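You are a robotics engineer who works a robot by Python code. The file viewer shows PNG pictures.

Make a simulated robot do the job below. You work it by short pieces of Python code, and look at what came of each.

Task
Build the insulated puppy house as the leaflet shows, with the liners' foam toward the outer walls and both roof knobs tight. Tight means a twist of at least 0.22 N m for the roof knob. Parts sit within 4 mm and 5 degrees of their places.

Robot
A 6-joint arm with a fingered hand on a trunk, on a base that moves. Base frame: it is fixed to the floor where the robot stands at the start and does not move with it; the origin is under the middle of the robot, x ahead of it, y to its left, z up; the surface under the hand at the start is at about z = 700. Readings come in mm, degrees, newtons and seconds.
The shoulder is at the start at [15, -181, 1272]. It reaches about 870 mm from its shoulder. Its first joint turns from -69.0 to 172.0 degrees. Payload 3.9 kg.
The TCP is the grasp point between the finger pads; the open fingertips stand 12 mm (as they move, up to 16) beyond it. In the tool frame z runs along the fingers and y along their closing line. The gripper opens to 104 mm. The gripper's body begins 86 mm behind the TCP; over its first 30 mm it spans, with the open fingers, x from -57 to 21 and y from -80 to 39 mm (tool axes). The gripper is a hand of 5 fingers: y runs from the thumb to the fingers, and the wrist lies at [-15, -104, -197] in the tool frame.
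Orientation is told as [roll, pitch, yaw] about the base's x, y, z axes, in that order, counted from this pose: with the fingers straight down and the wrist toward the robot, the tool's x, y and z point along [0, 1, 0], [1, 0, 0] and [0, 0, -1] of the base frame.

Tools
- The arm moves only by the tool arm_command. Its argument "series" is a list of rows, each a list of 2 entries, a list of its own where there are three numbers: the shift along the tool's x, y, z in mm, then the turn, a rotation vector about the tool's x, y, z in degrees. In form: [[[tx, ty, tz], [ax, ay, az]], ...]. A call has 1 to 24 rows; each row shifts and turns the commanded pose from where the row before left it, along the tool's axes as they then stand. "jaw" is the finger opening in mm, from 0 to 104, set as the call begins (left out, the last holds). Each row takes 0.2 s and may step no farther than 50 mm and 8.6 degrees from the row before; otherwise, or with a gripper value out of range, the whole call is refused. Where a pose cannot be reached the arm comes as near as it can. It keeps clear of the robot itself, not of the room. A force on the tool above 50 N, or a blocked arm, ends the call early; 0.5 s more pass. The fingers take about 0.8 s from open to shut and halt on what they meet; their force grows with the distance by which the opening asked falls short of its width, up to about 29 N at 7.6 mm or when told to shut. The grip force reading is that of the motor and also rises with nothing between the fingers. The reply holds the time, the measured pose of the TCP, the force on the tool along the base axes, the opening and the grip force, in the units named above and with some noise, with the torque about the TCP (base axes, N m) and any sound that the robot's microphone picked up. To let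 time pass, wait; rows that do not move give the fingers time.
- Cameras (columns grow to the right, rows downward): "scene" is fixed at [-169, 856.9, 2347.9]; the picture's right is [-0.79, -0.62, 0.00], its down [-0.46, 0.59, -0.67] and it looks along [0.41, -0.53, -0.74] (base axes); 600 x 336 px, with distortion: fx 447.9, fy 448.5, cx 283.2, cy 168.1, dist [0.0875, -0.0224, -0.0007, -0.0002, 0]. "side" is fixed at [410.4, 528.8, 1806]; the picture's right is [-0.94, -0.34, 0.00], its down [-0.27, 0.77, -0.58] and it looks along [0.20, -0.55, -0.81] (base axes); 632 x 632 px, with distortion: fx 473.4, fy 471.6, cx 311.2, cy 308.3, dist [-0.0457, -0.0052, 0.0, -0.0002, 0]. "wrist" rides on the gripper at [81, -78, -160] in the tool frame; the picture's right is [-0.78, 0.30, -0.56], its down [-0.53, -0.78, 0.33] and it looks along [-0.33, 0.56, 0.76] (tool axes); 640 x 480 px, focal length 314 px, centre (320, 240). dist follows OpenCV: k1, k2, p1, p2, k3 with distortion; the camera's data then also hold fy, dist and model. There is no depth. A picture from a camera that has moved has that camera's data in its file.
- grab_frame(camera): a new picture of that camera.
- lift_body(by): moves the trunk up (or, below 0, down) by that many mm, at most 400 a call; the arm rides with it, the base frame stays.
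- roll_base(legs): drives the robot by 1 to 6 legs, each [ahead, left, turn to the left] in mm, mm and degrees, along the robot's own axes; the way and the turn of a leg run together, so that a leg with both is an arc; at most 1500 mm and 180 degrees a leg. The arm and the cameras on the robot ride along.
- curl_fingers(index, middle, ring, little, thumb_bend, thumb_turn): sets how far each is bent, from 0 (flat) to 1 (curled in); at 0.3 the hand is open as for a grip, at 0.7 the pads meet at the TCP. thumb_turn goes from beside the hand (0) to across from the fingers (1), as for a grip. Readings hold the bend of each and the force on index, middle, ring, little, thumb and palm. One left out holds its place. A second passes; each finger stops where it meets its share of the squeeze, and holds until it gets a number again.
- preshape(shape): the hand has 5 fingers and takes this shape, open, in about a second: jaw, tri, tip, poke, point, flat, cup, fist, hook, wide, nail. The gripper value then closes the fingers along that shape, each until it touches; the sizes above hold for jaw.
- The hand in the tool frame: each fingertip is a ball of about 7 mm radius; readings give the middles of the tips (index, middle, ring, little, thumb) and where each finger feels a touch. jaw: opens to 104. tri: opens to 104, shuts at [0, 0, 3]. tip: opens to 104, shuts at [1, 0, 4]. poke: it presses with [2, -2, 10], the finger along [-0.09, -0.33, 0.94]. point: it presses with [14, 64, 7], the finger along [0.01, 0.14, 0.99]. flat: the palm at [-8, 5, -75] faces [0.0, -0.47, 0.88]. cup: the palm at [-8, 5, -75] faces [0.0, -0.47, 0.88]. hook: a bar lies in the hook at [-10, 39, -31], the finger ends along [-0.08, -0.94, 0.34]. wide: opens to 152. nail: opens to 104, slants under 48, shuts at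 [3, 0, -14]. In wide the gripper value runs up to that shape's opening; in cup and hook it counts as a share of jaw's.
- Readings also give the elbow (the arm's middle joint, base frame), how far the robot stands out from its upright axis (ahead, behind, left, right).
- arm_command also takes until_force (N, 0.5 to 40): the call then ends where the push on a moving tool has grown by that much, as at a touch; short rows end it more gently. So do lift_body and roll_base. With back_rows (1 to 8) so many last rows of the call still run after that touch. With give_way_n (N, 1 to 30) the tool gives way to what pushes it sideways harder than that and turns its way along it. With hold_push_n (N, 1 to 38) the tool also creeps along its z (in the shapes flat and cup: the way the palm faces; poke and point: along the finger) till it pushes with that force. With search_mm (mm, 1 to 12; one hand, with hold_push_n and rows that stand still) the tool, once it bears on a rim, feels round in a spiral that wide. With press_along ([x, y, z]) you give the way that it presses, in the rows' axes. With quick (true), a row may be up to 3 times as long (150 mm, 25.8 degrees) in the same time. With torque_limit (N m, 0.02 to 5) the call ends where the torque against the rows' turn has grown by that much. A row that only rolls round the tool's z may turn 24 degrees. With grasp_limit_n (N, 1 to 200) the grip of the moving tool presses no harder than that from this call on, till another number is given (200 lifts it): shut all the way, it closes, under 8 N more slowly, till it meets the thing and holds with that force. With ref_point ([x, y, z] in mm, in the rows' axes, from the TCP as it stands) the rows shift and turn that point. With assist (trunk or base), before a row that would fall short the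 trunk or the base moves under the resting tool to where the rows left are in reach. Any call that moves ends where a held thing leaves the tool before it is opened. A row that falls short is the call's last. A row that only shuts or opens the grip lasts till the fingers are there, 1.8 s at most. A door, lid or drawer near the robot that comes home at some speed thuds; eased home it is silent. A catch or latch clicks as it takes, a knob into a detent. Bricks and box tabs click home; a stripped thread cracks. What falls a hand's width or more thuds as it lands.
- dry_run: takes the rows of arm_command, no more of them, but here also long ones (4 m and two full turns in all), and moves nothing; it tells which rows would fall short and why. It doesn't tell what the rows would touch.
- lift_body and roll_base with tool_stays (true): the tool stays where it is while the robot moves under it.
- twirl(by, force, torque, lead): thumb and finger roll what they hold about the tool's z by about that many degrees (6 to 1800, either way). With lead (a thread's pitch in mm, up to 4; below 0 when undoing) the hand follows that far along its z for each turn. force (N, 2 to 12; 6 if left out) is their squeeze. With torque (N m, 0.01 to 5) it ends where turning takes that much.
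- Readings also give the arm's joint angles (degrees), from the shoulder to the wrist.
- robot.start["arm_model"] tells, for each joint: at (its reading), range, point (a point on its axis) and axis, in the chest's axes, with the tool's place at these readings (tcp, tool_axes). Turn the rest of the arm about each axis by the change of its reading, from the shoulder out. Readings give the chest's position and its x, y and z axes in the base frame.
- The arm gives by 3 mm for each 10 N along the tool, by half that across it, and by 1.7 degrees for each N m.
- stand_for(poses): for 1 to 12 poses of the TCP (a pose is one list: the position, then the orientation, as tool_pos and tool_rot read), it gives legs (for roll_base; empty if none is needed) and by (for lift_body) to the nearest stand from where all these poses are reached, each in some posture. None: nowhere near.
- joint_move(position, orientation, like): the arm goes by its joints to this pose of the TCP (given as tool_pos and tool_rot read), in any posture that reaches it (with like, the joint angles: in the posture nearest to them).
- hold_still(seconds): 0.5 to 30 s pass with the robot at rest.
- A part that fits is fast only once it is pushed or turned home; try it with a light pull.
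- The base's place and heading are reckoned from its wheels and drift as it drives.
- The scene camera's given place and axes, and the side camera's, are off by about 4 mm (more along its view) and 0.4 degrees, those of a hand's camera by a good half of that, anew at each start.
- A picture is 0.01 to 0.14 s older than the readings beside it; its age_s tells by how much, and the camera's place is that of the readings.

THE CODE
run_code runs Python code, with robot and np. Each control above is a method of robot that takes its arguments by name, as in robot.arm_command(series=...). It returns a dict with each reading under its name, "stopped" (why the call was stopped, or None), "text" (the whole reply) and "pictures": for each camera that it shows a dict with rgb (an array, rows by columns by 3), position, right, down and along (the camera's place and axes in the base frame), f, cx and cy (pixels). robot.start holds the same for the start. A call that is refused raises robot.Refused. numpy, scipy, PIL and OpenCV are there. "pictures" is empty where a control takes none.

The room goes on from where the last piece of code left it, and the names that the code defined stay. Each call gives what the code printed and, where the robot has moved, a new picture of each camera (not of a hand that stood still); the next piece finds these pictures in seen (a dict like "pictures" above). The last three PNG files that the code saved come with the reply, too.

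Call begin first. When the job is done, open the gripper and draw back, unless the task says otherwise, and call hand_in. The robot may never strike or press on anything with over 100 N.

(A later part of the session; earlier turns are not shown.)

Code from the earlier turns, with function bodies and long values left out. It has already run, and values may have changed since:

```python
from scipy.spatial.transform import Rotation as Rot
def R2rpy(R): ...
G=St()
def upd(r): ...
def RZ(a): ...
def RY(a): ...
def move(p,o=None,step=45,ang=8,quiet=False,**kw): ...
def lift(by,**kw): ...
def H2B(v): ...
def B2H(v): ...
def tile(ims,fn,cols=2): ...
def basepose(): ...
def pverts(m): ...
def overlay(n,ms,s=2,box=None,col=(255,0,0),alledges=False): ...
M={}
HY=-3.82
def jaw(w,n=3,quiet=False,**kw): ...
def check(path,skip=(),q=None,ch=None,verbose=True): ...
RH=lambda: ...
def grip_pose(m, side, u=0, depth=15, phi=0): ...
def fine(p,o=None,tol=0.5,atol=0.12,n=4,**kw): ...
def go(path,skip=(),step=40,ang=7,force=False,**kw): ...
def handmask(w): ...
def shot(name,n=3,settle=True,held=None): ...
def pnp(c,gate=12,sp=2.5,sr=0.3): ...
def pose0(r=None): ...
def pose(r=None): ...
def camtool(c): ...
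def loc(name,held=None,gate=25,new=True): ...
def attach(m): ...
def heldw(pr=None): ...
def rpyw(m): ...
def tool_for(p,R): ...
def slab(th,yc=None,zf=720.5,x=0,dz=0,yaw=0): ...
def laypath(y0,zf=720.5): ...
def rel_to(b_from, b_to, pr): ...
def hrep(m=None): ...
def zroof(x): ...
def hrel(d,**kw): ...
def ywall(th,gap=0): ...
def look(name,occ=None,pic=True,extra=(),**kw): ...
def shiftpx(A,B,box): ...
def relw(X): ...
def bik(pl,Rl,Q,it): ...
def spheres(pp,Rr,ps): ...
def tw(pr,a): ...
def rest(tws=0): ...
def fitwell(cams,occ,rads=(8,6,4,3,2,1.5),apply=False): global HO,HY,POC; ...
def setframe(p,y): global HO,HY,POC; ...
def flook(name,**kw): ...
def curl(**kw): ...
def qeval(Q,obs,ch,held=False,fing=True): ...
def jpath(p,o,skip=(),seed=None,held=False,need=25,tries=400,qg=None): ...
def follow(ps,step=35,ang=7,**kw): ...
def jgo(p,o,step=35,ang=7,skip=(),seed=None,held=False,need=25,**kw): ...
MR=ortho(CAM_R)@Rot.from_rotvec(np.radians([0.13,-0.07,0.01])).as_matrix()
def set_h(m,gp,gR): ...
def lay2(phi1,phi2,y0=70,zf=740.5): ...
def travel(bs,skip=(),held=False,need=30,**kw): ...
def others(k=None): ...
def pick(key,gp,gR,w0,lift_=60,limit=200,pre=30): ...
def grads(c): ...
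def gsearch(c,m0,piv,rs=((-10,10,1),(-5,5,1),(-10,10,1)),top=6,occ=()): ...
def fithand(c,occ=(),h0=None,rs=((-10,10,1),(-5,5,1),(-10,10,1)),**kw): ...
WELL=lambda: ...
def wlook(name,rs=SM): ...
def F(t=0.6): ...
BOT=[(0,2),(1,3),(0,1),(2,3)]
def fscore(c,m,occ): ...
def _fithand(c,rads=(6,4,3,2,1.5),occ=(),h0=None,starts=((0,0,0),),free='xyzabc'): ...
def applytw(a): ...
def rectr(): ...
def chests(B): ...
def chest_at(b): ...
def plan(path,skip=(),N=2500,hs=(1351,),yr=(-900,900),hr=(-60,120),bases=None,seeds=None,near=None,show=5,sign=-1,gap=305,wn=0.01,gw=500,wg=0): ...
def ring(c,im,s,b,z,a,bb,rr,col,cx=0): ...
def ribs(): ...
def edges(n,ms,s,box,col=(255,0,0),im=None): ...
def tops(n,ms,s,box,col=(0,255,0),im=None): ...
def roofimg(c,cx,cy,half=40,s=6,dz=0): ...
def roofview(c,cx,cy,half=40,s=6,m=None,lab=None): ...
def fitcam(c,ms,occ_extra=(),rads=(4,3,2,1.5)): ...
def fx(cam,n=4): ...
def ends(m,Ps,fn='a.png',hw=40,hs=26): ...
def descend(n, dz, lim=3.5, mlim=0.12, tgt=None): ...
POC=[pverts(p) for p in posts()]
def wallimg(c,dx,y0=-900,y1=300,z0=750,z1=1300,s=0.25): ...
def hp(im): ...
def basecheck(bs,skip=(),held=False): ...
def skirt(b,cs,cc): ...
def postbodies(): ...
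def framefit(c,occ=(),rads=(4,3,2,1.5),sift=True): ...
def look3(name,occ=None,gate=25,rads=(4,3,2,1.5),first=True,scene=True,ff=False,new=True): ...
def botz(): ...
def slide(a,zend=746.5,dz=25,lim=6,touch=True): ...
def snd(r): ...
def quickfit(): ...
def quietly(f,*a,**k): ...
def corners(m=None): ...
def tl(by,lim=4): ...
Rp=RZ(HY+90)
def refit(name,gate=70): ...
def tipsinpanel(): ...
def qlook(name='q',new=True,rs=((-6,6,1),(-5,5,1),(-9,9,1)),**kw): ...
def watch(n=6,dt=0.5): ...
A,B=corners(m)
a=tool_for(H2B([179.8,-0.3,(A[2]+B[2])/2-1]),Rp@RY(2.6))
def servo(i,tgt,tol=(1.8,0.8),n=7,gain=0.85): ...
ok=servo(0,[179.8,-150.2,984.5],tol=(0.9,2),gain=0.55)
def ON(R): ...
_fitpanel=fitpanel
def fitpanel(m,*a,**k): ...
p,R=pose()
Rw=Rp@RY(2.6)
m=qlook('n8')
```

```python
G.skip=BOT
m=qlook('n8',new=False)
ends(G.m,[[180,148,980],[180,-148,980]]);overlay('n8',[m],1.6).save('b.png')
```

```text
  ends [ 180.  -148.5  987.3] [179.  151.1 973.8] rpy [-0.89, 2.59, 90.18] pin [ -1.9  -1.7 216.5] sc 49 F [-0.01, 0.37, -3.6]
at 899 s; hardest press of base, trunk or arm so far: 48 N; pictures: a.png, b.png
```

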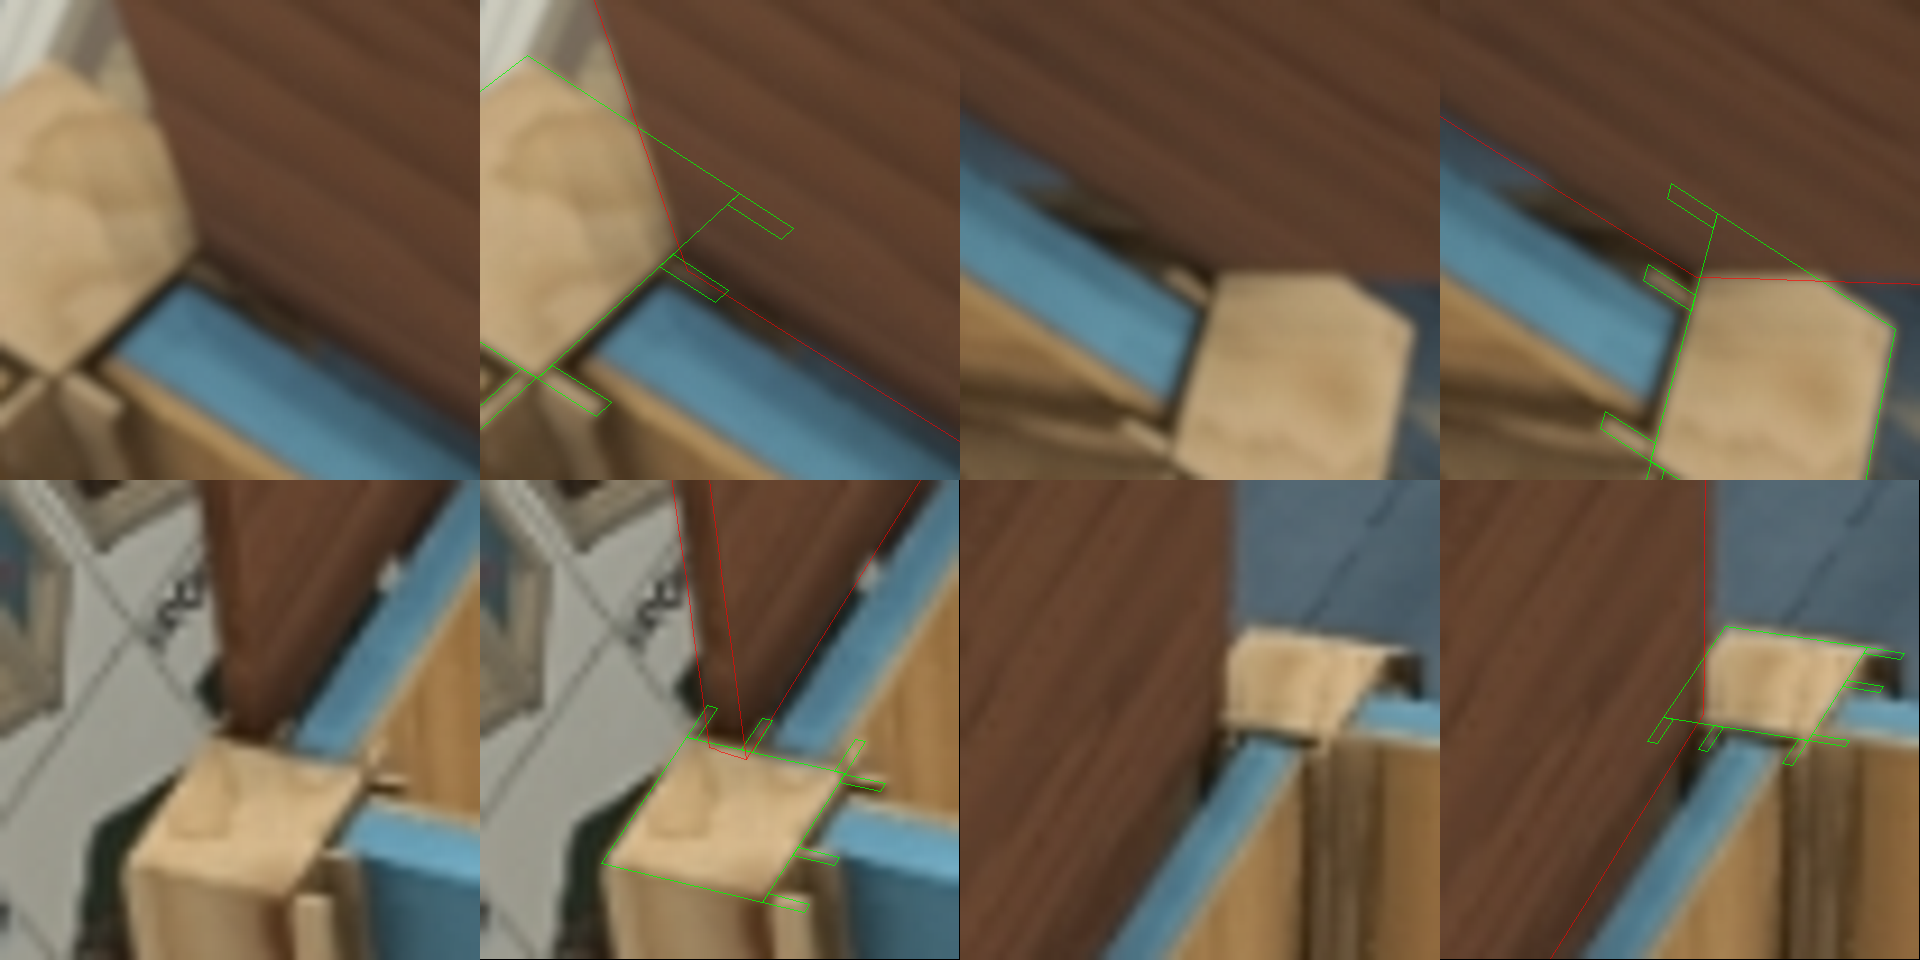

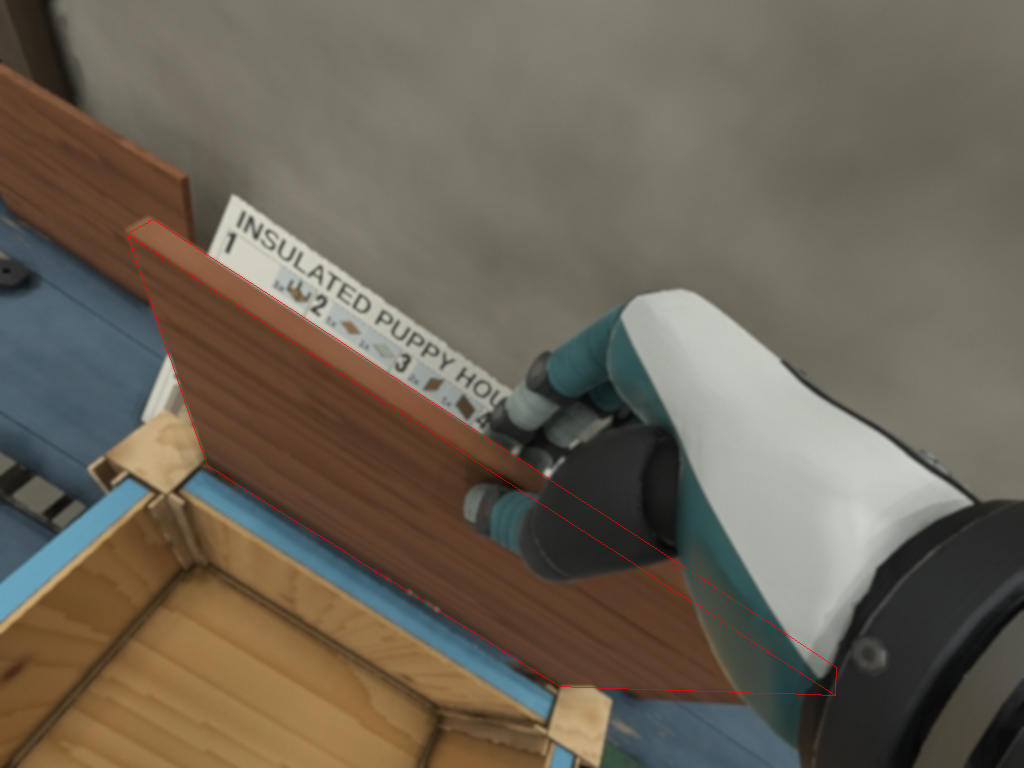

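```python
tl(-4);m=qlook()
ok=servo(0,[179.8,-149.5,983],tol=(1.1,2.2),gain=0.55);print(ok)
if ok:
    tl(-14);m=qlook('n9')
ends(G.m,[[180,148,980],[180,-148,980]])
```

```text
trunk -4 z 1194.5 F [-0.3, 0.5, -4.1] 
  ends [ 175.1 -148.5  984.6] [179.3 151.  969.6] rpy [-0.06, 2.88, 89.2] pin [ -2.5  -1.1 216.7] sc 48 F [-0.09, -0.38, -2.95]
  ends [ 176.2 -148.8  984.4] [179.2 150.8 969.6] rpy [-0.17, 2.83, 89.42] pin [ -2.6  -1.3 216.8] sc 46 F [-0.2, -0.17, -3.22]
  ends [ 177.5 -148.6  982.7] [179.2 151.  968.8] rpy [0.1, 2.66, 89.66] pin [ -2.4  -1.4 216.6] sc 46 F [0.32, 0.31, -3.36]
  ends [ 179.3 -148.5  983.7] [179.8 151.  970.2] rpy [0.32, 2.58, 89.89] pin [ -2.4  -1.4 216.6] sc 50 F [-0.12, 0.08, -3.37]
True
trunk -14 z 1179.4 F [0.0, 0.2, -3.6] 
  ends [ 178.9 -149.4  970.1] [179.2 150.2 955.6] rpy [0.19, 2.77, 89.94] pin [ -2.3  -1.4 216.4] sc 46 F [0.18, -0.07, -3.47]
at 909 s; hardest press of base, trunk or arm so far: 48 N; pictures: scene, wrist, side, a.png
```

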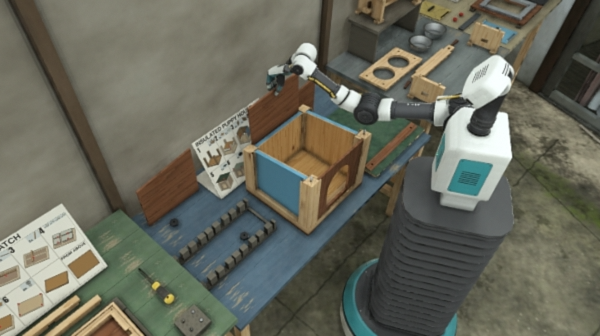

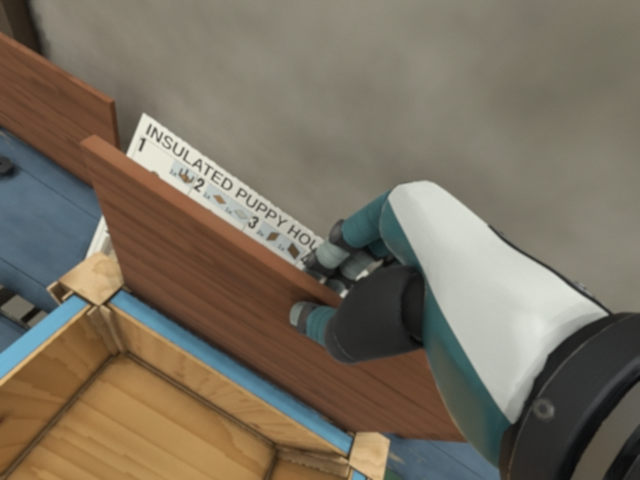

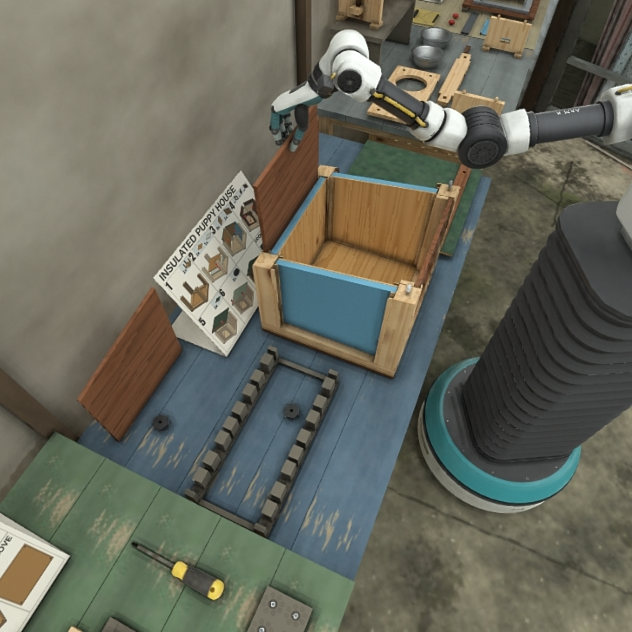

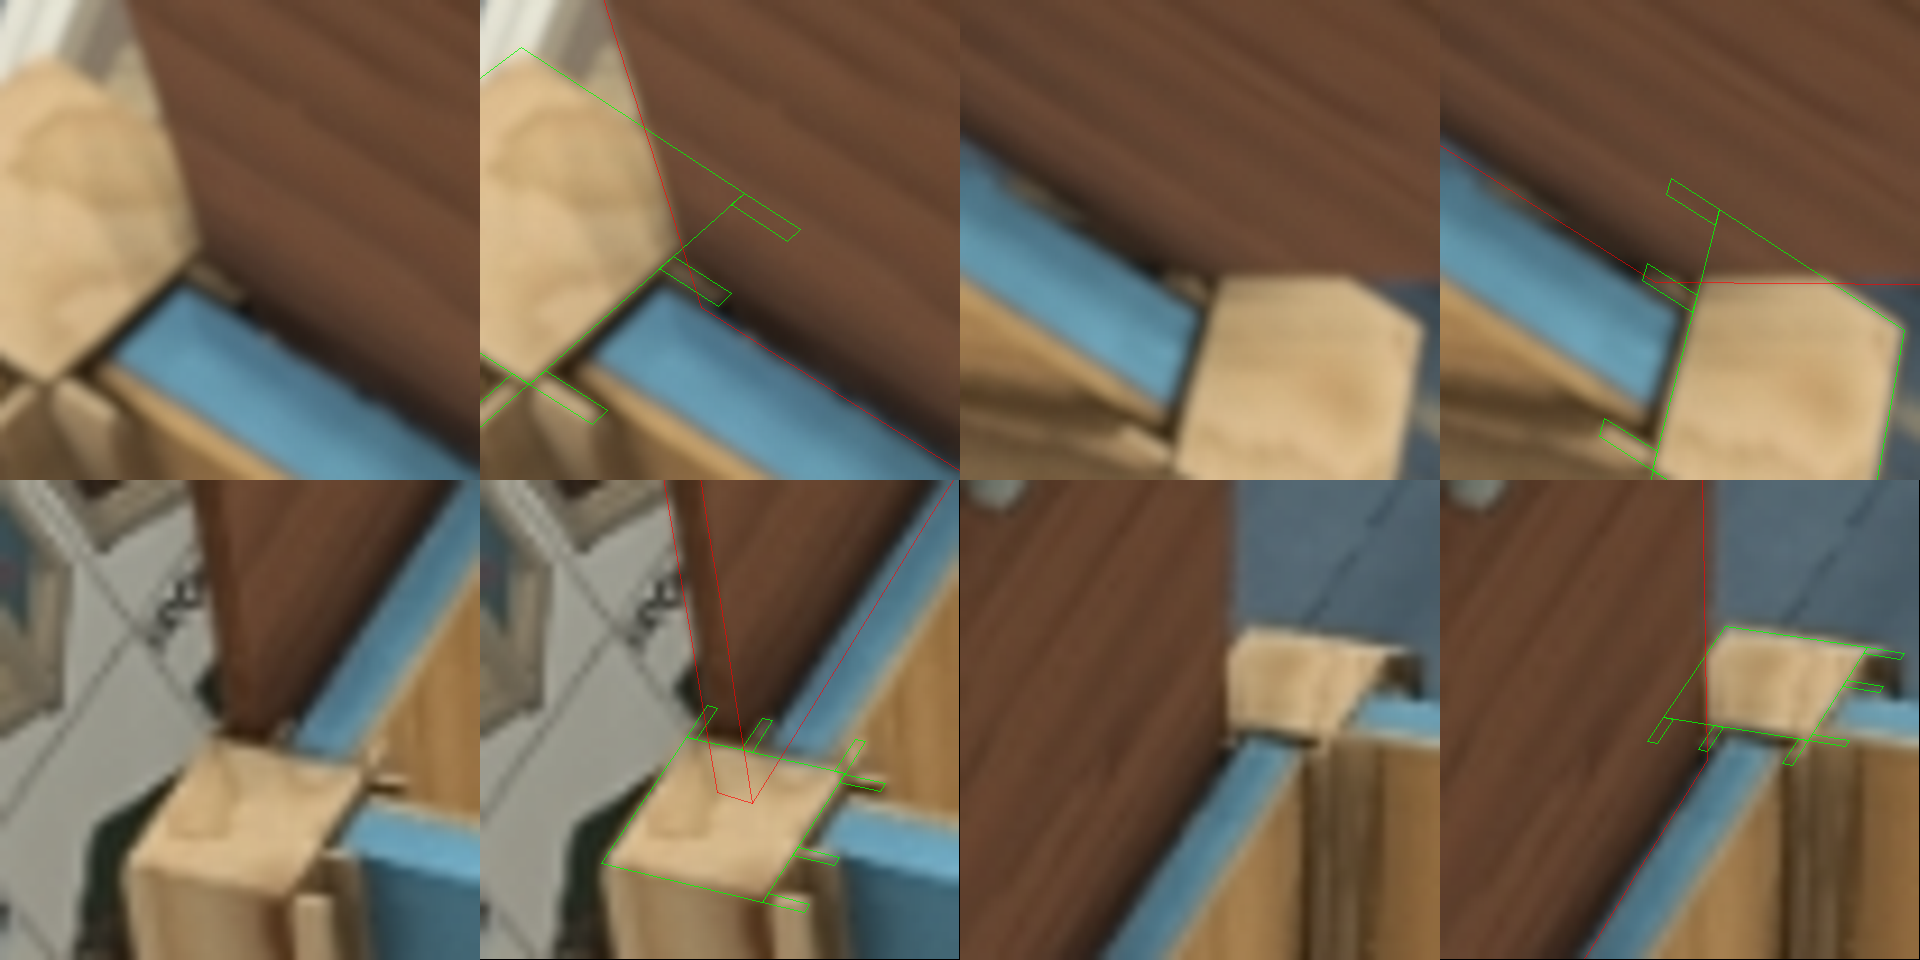

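```python
tl(-8)
a=tool_for(H2B([179.8,0,948]),Rp)
assert check([a,tool_for(H2B([179.8,0,772]),Rp)])
move(*a,step=3,ang=.4,until_force=5,quiet=True)
m=qlook();a=tool_for(H2B([179.8,0,940]),Rp)
ok=slide(a,zend=783,touch=False);print(ok)
def tipsw():
    p,R=pose();T=np.array([B2H(p+R@t) for t in np.array(G.r['fingertips'])]);print('tips H',T.round(1).tolist());return T
T=tipsw()
r=tl(-max(1,T[4,2]-7-979-2.5),lim=3);T=tipsw();hrep()
```

```text
trunk -8 z 1170.9 F [-0.6, -0.6, -3.7] 
    [ 759.  -296.7 1164.4] q [ 66.   8.   0.  57.   6. -82.  18.] ok True marg 31 det 1.34 clr 83 ('stud-1', 2)
    [ 759.  -296.7  988.4] q [ 53.   8.   0.  49.   7. -61.  17.] ok True marg 31 det 1.07 clr 28 ('stud-1', 2)
  ends [ 179.  -150.3  948. ] [179.  149.6 947.1] rpy [-0.02, 0.17, 89.99] pin [ -2.3  -1.4 216.3] sc 40 F [0.12, 0.05, -3.0]
bot [ 181.6 -147.9  922.5] [181.6 152.  922.9] F [ 0.5 -0.1 -3.5] M [-0.03, -0.01, 0.03] 
bot [ 181.6 -149.5  897.1] [182.2 150.4 897.9] F [ 0.  -0.2 -3.3] M [0.0, 0.0, -0.02] 
bot [ 177.  -150.8  873.6] [177.  149.1 872.6] F [ 0.2  0.6 -3.3] M [0.0, -0.01, 0.02] 
bot [ 181.5 -149.8  847.8] [182.  150.1 848.4] F [ 0.  -0.  -3.7] M [-0.02, 0.0, -0.02] 
bot [ 178.4 -150.1  822.9] [178.3 149.8 823.5] F [ 0.6 -0.4 -3.4] M [0.03, -0.02, 0.07] 
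bot [ 180.  -149.3  798.2] [180.  150.6 798.8] F [-0.7  0.  -3.2] M [-0.02, 0.01, -0.02] 
bot [ 179.7 -149.3  783.6] [179.7 150.6 784.2] F [-2.5  0.4 -3. ] M [0.0, 0.02, -0.02] 
True
tips H [[190.5, 6.6, 998.0], [190.6, -9.9, 994.0], [190.2, -27.6, 994.9], [193.8, -44.7, 1003.4], [170.5, -2.7, 997.2]]
trunk -8.705615686130955 z 990.7 F [0.8, 0.1, -2.5] 
tips H [[191.0, 7.1, 988.5], [191.0, -9.4, 984.5], [192.3, -27.4, 985.4], [194.2, -44.2, 993.9], [171.6, -1.8, 986.4]]
held: bottom ends [ 180.1 -148.8  774.1] [180.1 151.1 774.7] top ends [ 180.2 -149.3 1003.6] [ 180.2  150.6 1004.2] rpy(H) [0.02, -0.13, 90.0]
at 928 s; hardest press of base, trunk or arm so far: 48 N; pictures: scene, wrist, side
```

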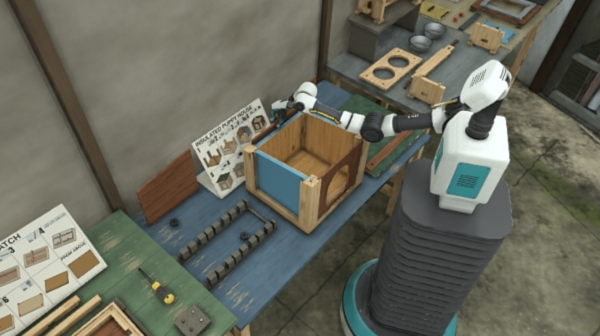

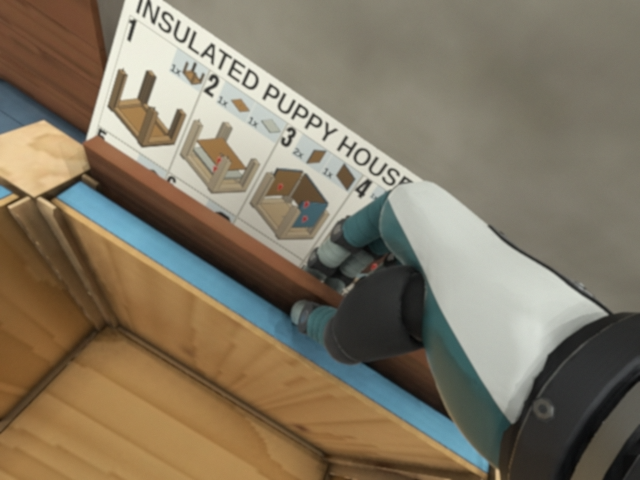

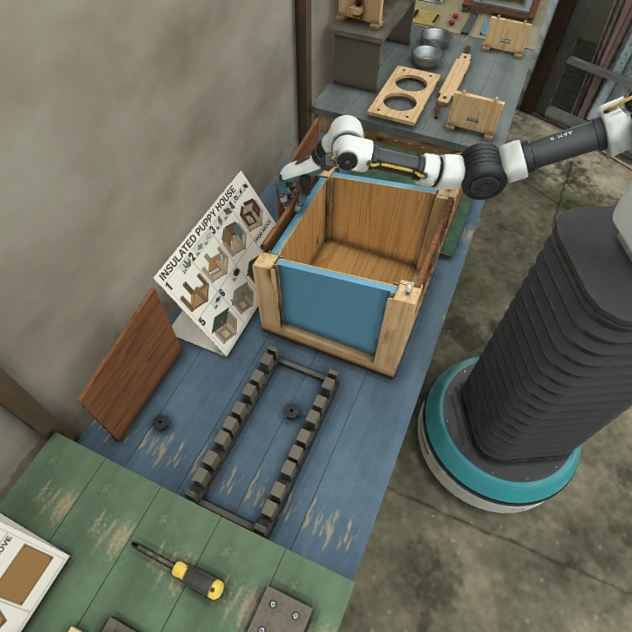

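```python
def letslide():
    for g in (5,3,2,1.3,1):
        r=jaw(0,4,quiet=True,grasp_limit_n=g)
        print(g,'F',r.get('mean force'),'open',r['opening'],r['finger forces'],r['stopped'])
        if r['stopped'] or r['mean force'][2]>-1.0: break
    jaw(24,4,grasp_limit_n=16)
letslide()
go([(pose()[0]+[0,0,50],pose()[1])],step=15,until_force=5,force=True)
go([(pose()[0]+[-20,0,90],pose()[1])],step=25)
M['brF']={'p':H2B([180,0,746.5]),'R':RZ(HY+90),'d':np.array([300,10,229.5,229.5])}
c=loc('n10');framefit(c);G.c3=[c,fx('side',3),fx('scene',3)]
m=fitpanel(M['brF'],G.c3,occ=POC+[pverts(M['linF'])],free='yzb',rads=(3,2,1.5),skip=BOT);hrep(m)
overlay('n10',[m],1.6).save('a.png')
tile([roofview(c,160,165,35,6),roofview(c,160,-165,35,6),roofview(G.c3[1],160,165,35,6),roofview(G.c3[1],160,-165,35,6)],'b.png',4)
```

```text
5 F [-0.29, 0.42, -1.81] open 4.1 [3.0, 1.7, 0.6, 0.0, 9.1, 0.1] None
3 F [0.8, 0.93, -0.31] open 5.2 [2.2, 1.4, 0.5, 0.1, 7.7, 0.0] None
t 932.4 pos [ 759.2 -296.9  993.9] H [181.4  -2.5 993.9] rot [13.5 -2.1  4.8] F [0.7, -0.3, 4.0] M [-0.04, 0.08, -0.01] open 24.8 gf 0.1 ff [0.1, 0.1, 0.0, 0.0, 4.5, 0.1] J [ 55   8   0  49   7 -62  17] | stop: None
    [ 759.2 -296.9 1043.9] q [ 57.   8.   0.  55.   7. -70.  18.] ok True marg 31 det 1.17 clr 28 ('stud-1', 2)
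t 934.9 pos [ 757.7 -296.8 1041.1] H [ 179.8   -2.5 1041.1] rot [13.4 -2.1  4.9] F [0.2, 0.5, 0.2] M [0.05, -0.01, 0.0] open 23.3 gf 0.0 ff [0.0, 0.0, 0.0, 0.0, 0.1, 0.0] J [ 56   8   0  54   7 -69  18] | stop: None
    [ 737.7 -296.8 1131.1] q [ 60.   8.   0.  67.   6. -85.  19.] ok True marg 30 det 1.32 clr 32 ('stud-1', 2)
t 937.0 pos [ 736.1 -295.9 1128.7] H [ 158.2   -3.2 1128.7] rot [13.4 -2.1  4.9] F [0.0, 0.0, -0.4] M [-0.01, -0.04, 0.02] open 23.3 gf 0.1 ff [0.1, 0.0, 0.1, 0.1, 0.0, 0.0] J [ 60   8   0  66   6 -84  19] | stop: None
reloc n 247 inl 233 med 0.27 shift at cam [0.6 0.7] yaw -0.02
D [-48.8, -100.95, -18.43] base [ -16.3 -302.4   23.4]
pnp n 244 med 0.25 dp [-0.2  0.7  0.9] dr [-0.09, 0.04, -0.05]
tool corr [-0.5  1.3  1.7] [-0.06, 0.06, -0.1]
framefit n 56 243 med 0.36 [ 0.9 -0.8  0.3] [0.06, 0.1, 0.05]
fit n 257 med 0.24 p [ 757.8 -294.3  746.6] rpy [0.0, -0.04, 85.92] d [300.   10.  229.5 229.5] sd {'y': 0.4, 'z': 1.0, 'b': 0.5}
held: bottom ends [ 179.7 -150.   746.5] [179.7 150.  746.7] top ends [ 179.7 -150.1  976. ] [179.7 149.9 976.2] rpy(H) [0.0, -0.04, 90.0]
at 938 s; hardest press of base, trunk or arm so far: 48 N; pictures: scene, wrist, side, a.png, b.png
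```

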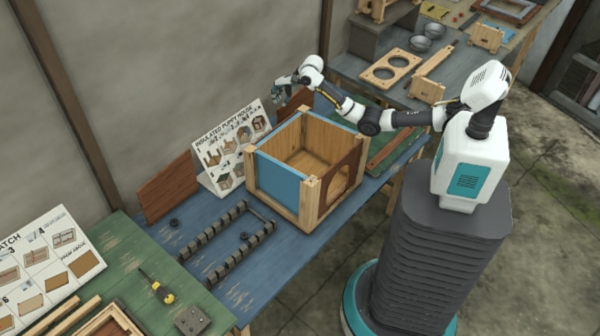

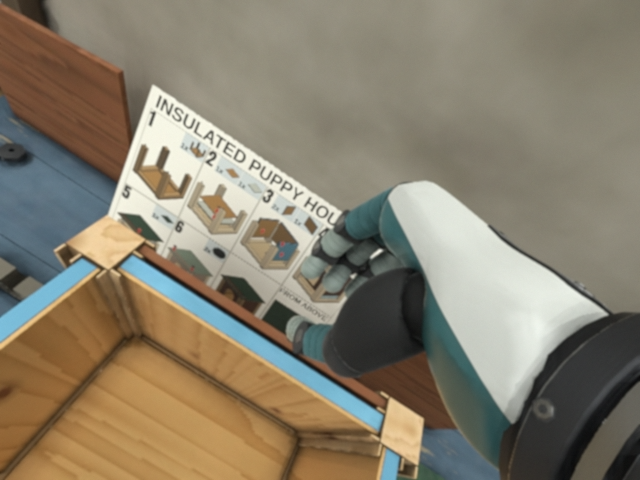

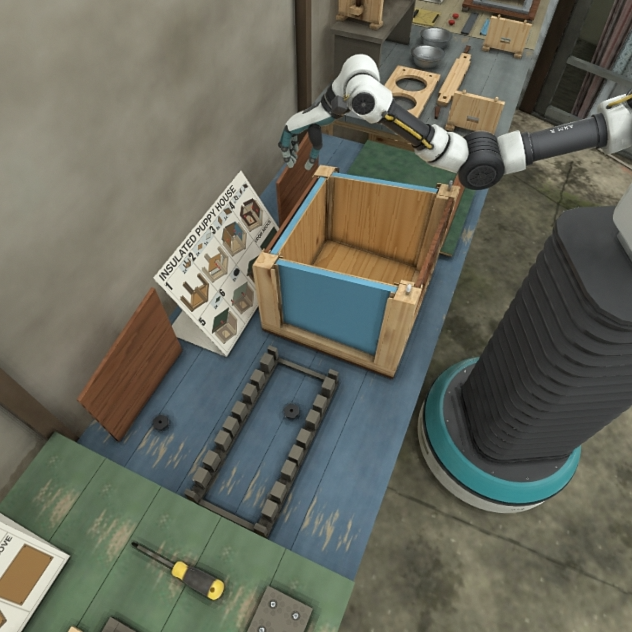

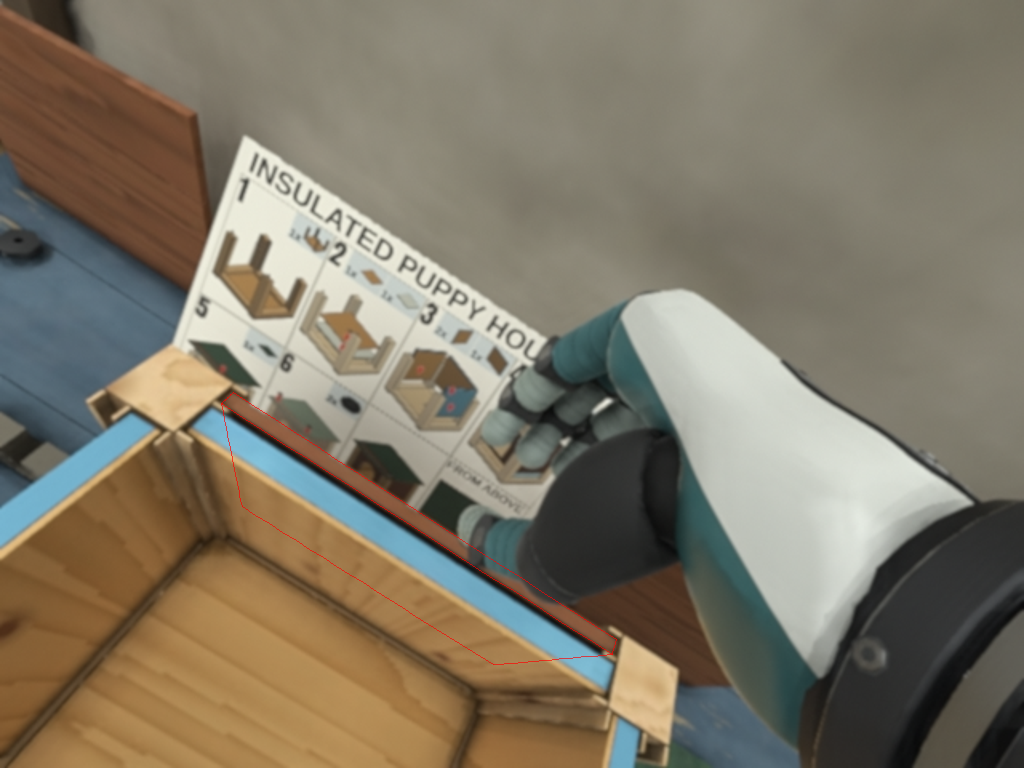

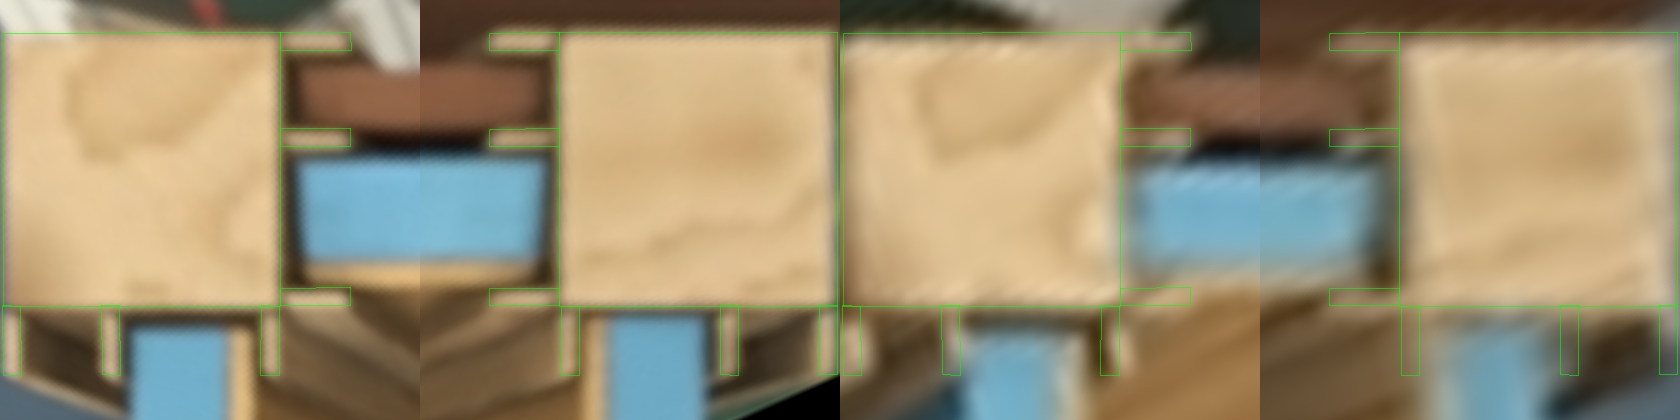

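```python
G.skip=()
m=M['bR'];side=1 if m['R'][0,1]>0 else -1
for phi in(5,12):
    gp,gR=grip_pose(m,side,4,14,phi);gR=RZ(9)@gR;print(phi,gp,R2rpy(gR))
    res=plan([(gp+[0,0,60],gR),(gp,gR),(gp+[0,0,390],gR)],skip=('bR',),N=6000,hs=(1351,),yr=(-750,-350),hr=(20,90),gap=255,gw=60,show=2)
    set_h(m,gp,gR);Rp=RZ(HY+180)
    a=tool_for(H2B([0,-189.6,1090]),Rp);b_=tool_for(H2B([0,-189.6,770]),Rp);print(a[0],R2rpy(a[1]))
    res=plan([a,b_],skip=('bR',),N=10000,hs=(1351,1300),yr=(-400,400),hr=(-60,30),gap=250,gw=150,show=4)
```

```text
5 [ 845.  -572.6  942.1] [5.  0.  4.6]
 base [  28. -613.   42. 1351.] gap 258 marg 25 det 0.53 clr 94 q0 [ 49.  24.   0.  46.   6. -61.  24.] q1 [ 87.  23.   0.  40.  -4. -90.  15.]
 base [  32. -595.   38. 1351.] gap 255 marg 25 det 0.53 clr 94 q0 [ 50.  22.   0.  46.   5. -61.  22.] q1 [ 88.  21.   0.  39.  -3. -90.  14.]
[ 561.  -470.4 1332.1] [  5.    0.  -85.1]
 base [  98.  244.   -7. 1351.] gap 251 marg 25 det 0.65 clr 41 q0 [ 92.  32.   0.  27. -24. -88.  42.] q1 [ 50.  33.   0.  39.  -7. -68.  60.]
 base [ 100.  266.   -1. 1351.] gap 250 marg 25 det 0.54 clr 41 q0 [ 93.  41.   0.  27. -23. -87.  39.] q1 [ 44.  43.   0.  40.   1. -67.  60.]
 base [  95.  190.  -18. 1351.] gap 250 marg 24 det 0.81 clr 41 q0 [ 91.  15.   0.  28. -26. -90.  47.] q1 [ 56.  15.   0.  36. -21. -68.  61.]
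 base [  79.  254.    3. 1351.] gap 271 marg 24 det 0.54 clr 41 q0 [ 92.  43.   0.  28. -23. -88.  41.] q1 [ 41.  45.   0.  41.   2. -68.  63.]
12 [ 845.  -572.6  942.1] [12.   0.   4.6]
 base [  28. -644.   43. 1351.] gap 255 marg 25 det 0.52 clr 100 q0 [ 48.  25.   0.  48.  12. -60.  27.] q1 [ 86.  24.   0.  43.   2. -90.  20.]
 base [  25. -660.   46. 1351.] gap 257 marg 25 det 0.52 clr 100 q0 [ 48.  27.   0.  48.  12. -60.  28.] q1 [ 86.  26.   0.  43.   2. -90.  20.]
[ 561.  -470.4 1332.1] [ 12.    0.  -85.1]
 base [  78.  153.  -25. 1351.] gap 264 marg 25 det 1.00 clr 39 q0 [ 88.   5.   0.  34. -23. -90.  52.] q1 [ 56.   5.   0.  38. -24. -64.  65.]
 base [  58.  146.  -21. 1351.] gap 284 marg 25 det 0.98 clr 39 q0 [ 88.   7.   0.  33. -24. -90.  54.] q1 [ 56.   7.   0.  37. -24. -65.  67.]
 base [  93.  182.  -24. 1351.] gap 251 marg 26 det 0.94 clr 39 q0 [ 89.   9.   0.  33. -22. -89.  50.] q1 [ 56.   9.   0.  37. -20. -63.  63.]
 base [  94.  184.  -24. 1351.] gap 250 marg 27 det 0.92 clr 39 q0 [ 89.   9.   0.  32. -22. -88.  50.] q1 [ 56.   9.   0.  36. -20. -63.  63.]
at 938 s; hardest press of base, trunk or arm so far: 48 N; pictures: none, as the robot has not moved
```

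```python
gp,gR=grip_pose(M['bR'],side,4,14,10);gR=RZ(9)@gR
bP=np.array([18,-630,44,1351])
lift(48)
p,R=pose();go([(p+[0,0,30],R)])
travel([(-150,-480,23.4)])
pr=rel_to(bP,basepose(),(gp+[0,0,250],gR));print(pr[0],R2rpy(pr[1]))
jgo(*pr,seed=[65,25,0,50,8,-80,22])
travel([(-100,-630,44),tuple(bP[:3])])
lift(-70,tool_stays=True)
loc('o0',gate=50);print(basepose())
jaw(30,2)
go([(gp+[0,0,70],gR)],skip=('bR',),step=25)
fine(gp+[0,0,70],gR,n=2,tol=1,atol=.4)
c=loc('o1')
mm=fitpanel(M['bR'],['o1'],occ=others('bR'),free='xyc',rads=(5,4,3,2,1.5),skip=BOT);print(mm['p']-M['bR']['p'])
overlay('o1',[mm],1.6).save('a.png')
```

```text
t 938.8 pos [ 739.5 -296.4 1176.7] H [ 161.7   -3.4 1176.7] rot [13.5 -2.1  4.9] F [-0.2, 0.2, -0.1] M [0.02, 0.02, 0.05] open 23.3 gf 0.0 ff [0.0, 0.0, 0.0, 0.0, 0.0, 0.0] J [ 60   8   0  64   6 -83  19] | stop: None
chest [73.6, -204.5, 1353.7] [[0.7459, 0.666, -0.0022], [-0.666, 0.7459, 0.0026], [0.0034, -0.0005, 1.0]] [-457.0, 0.0]
    [ 739.5 -296.4 1206.7] q [ 63.   8.   0.  64.   6. -87.  19.] ok True marg 28 det 1.41 clr 106 ('stud-1', 2)
t 939.3 pos [ 738.3 -296.8 1208.1] H [ 160.5   -3.8 1208.1] rot [13.6 -2.2  4.8] F [0.8, -0.5, 0.0] M [0.0, 0.0, 0.0] open 23.3 gf 0.0 ff [0.0, 0.1, 0.0, 0.0, 0.0, 0.0] J [ 64   8   0  64   6 -86  19] | stop: None
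basecheck (104, array([ -33. , -324.6,   23.4])) body 125
t 942.0 pos [ 605.4 -471.4 1206.5] H [  40.4 -187.5 1206.5] rot [13.4 -2.2  5.4] F [-0.4, -0.1, -0.2] M [0.0, -0.02, -0.03] open 23.3 gf 0.0 ff [0.0, 0.1, 0.1, 0.0, 0.0, 0.0] J [ 64   8   0  64   6 -86  19] | stop: None
base [-149.5 -486.3   23.9]
[ 646.8 -717.  1192.1] [ 10.    0.  -15.5]
jpath n 9 clr 177 det 1.05 marg 29 goal q [ 64.  29.   0.  54.  10. -82.  22.]
t 945.3 pos [ 648.3 -713.6 1192.6] H [ 100.4 -426.  1192.6] rot [  9.8   0.2 -15.4] F [0.0, 0.2, 0.2] M [-0.02, 0.0, 0.01] open 23.3 gf 0.1 ff [0.0, 0.1, 0.0, 0.0, 0.0, 0.0] J [ 66  29   0  51   9 -81  22] | stop: None
basecheck (144, array([  18., -630.,   44.])) body 67
t 948.1 pos [ 726.4 -562.  1191.4] H [ 167.5 -269.3 1191.4] rot [9.8 0.1 5.1] F [0.0, 0.3, -0.8] M [-0.01, -0.02, 0.03] open 23.3 gf 0.0 ff [0.0, 0.1, 0.0, 0.1, 0.0, 0.1] J [ 66  29   0  52   9 -81  22] | stop: None
base [ -99.  -625.8   44.3]
t 950.4 pos [ 843.7 -565.6 1191. ] H [ 284.7 -264.5 1191. ] rot [9.8 0.1 5.1] F [-0.3, 0.1, 0.1] M [0.04, -0.02, 0.02] open 23.3 gf 0.1 ff [0.0, 0.0, 0.0, 0.0, 0.0, 0.0] J [ 66  29   0  51   9 -81  22] | stop: None
base [  15.5 -628.    44.6]
t 952.2 pos [ 844.9 -566.6 1193. ] H [ 286.  -265.4 1193. ] rot [9.8 0.1 5.1] F [0.8, 0.3, 0.2] M [0.01, 0.0, 0.01] open 23.3 gf 0.0 ff [0.1, 0.0, 0.0, 0.2, 0.0, 0.1] J [ 76  28   0  48   6 -86  19] | stop: None
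chest [221.9, -504.6, 1283.8] [[0.4565, 0.8896, -0.0162], [-0.8896, 0.4566, 0.0036], [0.0106, 0.0128, 0.9999]] [-387.0, 70.0]
reloc n 168 inl 151 med 0.44 shift at cam [-1.7 -4.3] yaw -0.41
D [-47.42, -99.42, -18.84] base [  13.1 -626.9   44.2]
pnp n 169 med 0.43 dp [0.5 1.7 0.4] dr [-0.17, 0.05, -0.03]
tool corr [-0.4  1.5 -0.1] [-0.02, 0.11, -0.08]
[  13.1 -626.9   44.2]
t 954.1 pos [ 842.5 -569.6 1192. ] H [ 283.8 -268.5 1192. ] rot [9.8 0.2 4.6] F [0.4, -0.1, 0.5] M [-0.01, 0.0, -0.01] open 27.7 gf 0.1 ff [0.0, 0.0, 0.0, 0.0, 0.1, 0.1] J [ 76  28   0  48   6 -86  19] | stop: None
    [ 845.  -572.6 1012.1] q [ 54.  29.   0.  53.  12. -71.  25.] ok True marg 30 det 0.99 clr 134 ('post2', 18)
t 956.2 pos [ 843.6 -573.6 1011.3] H [ 285.2 -272.5 1011.3] rot [10.2 -0.1  4.8] F [0.2, -0.3, 0.3] M [-0.06, -0.02, 0.0] open 27.7 gf 0.0 ff [0.0, 0.1, 0.1, 0.0, 0.0, 0.0] J [ 54  29   0  52  13 -70  24] | stop: None
fine err [-1.   1.3 -0. ] [0.01, 0.09, -0.04] F [0.1, -0.6, -0.3]
reloc n 85 inl 72 med 0.71 shift at cam [ 1.6 -0.2] yaw 0.09
D [-46.49, -100.94, -18.74] base [  14.9 -628.3   44.3]
pnp n 87 med 0.64 dp [0.5 0.5 0.4] dr [-0.07, 0.08, -0.0]
tool corr [-2.   2.8 -0.2] [0.11, 0.14, -0.11]
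fit n 151 med 0.21 p [ 846.3 -568.   700. ] rpy [0.0, 0.0, -94.19] d [280.3  10.7 236.7 274.4] sd {'x': 0.2, 'y': 0.1, 'c': 0.2}
[1.  0.6 0. ]
at 958 s; hardest press of base, trunk or arm so far: 48 N; pictures: scene, wrist, side, a.png
```

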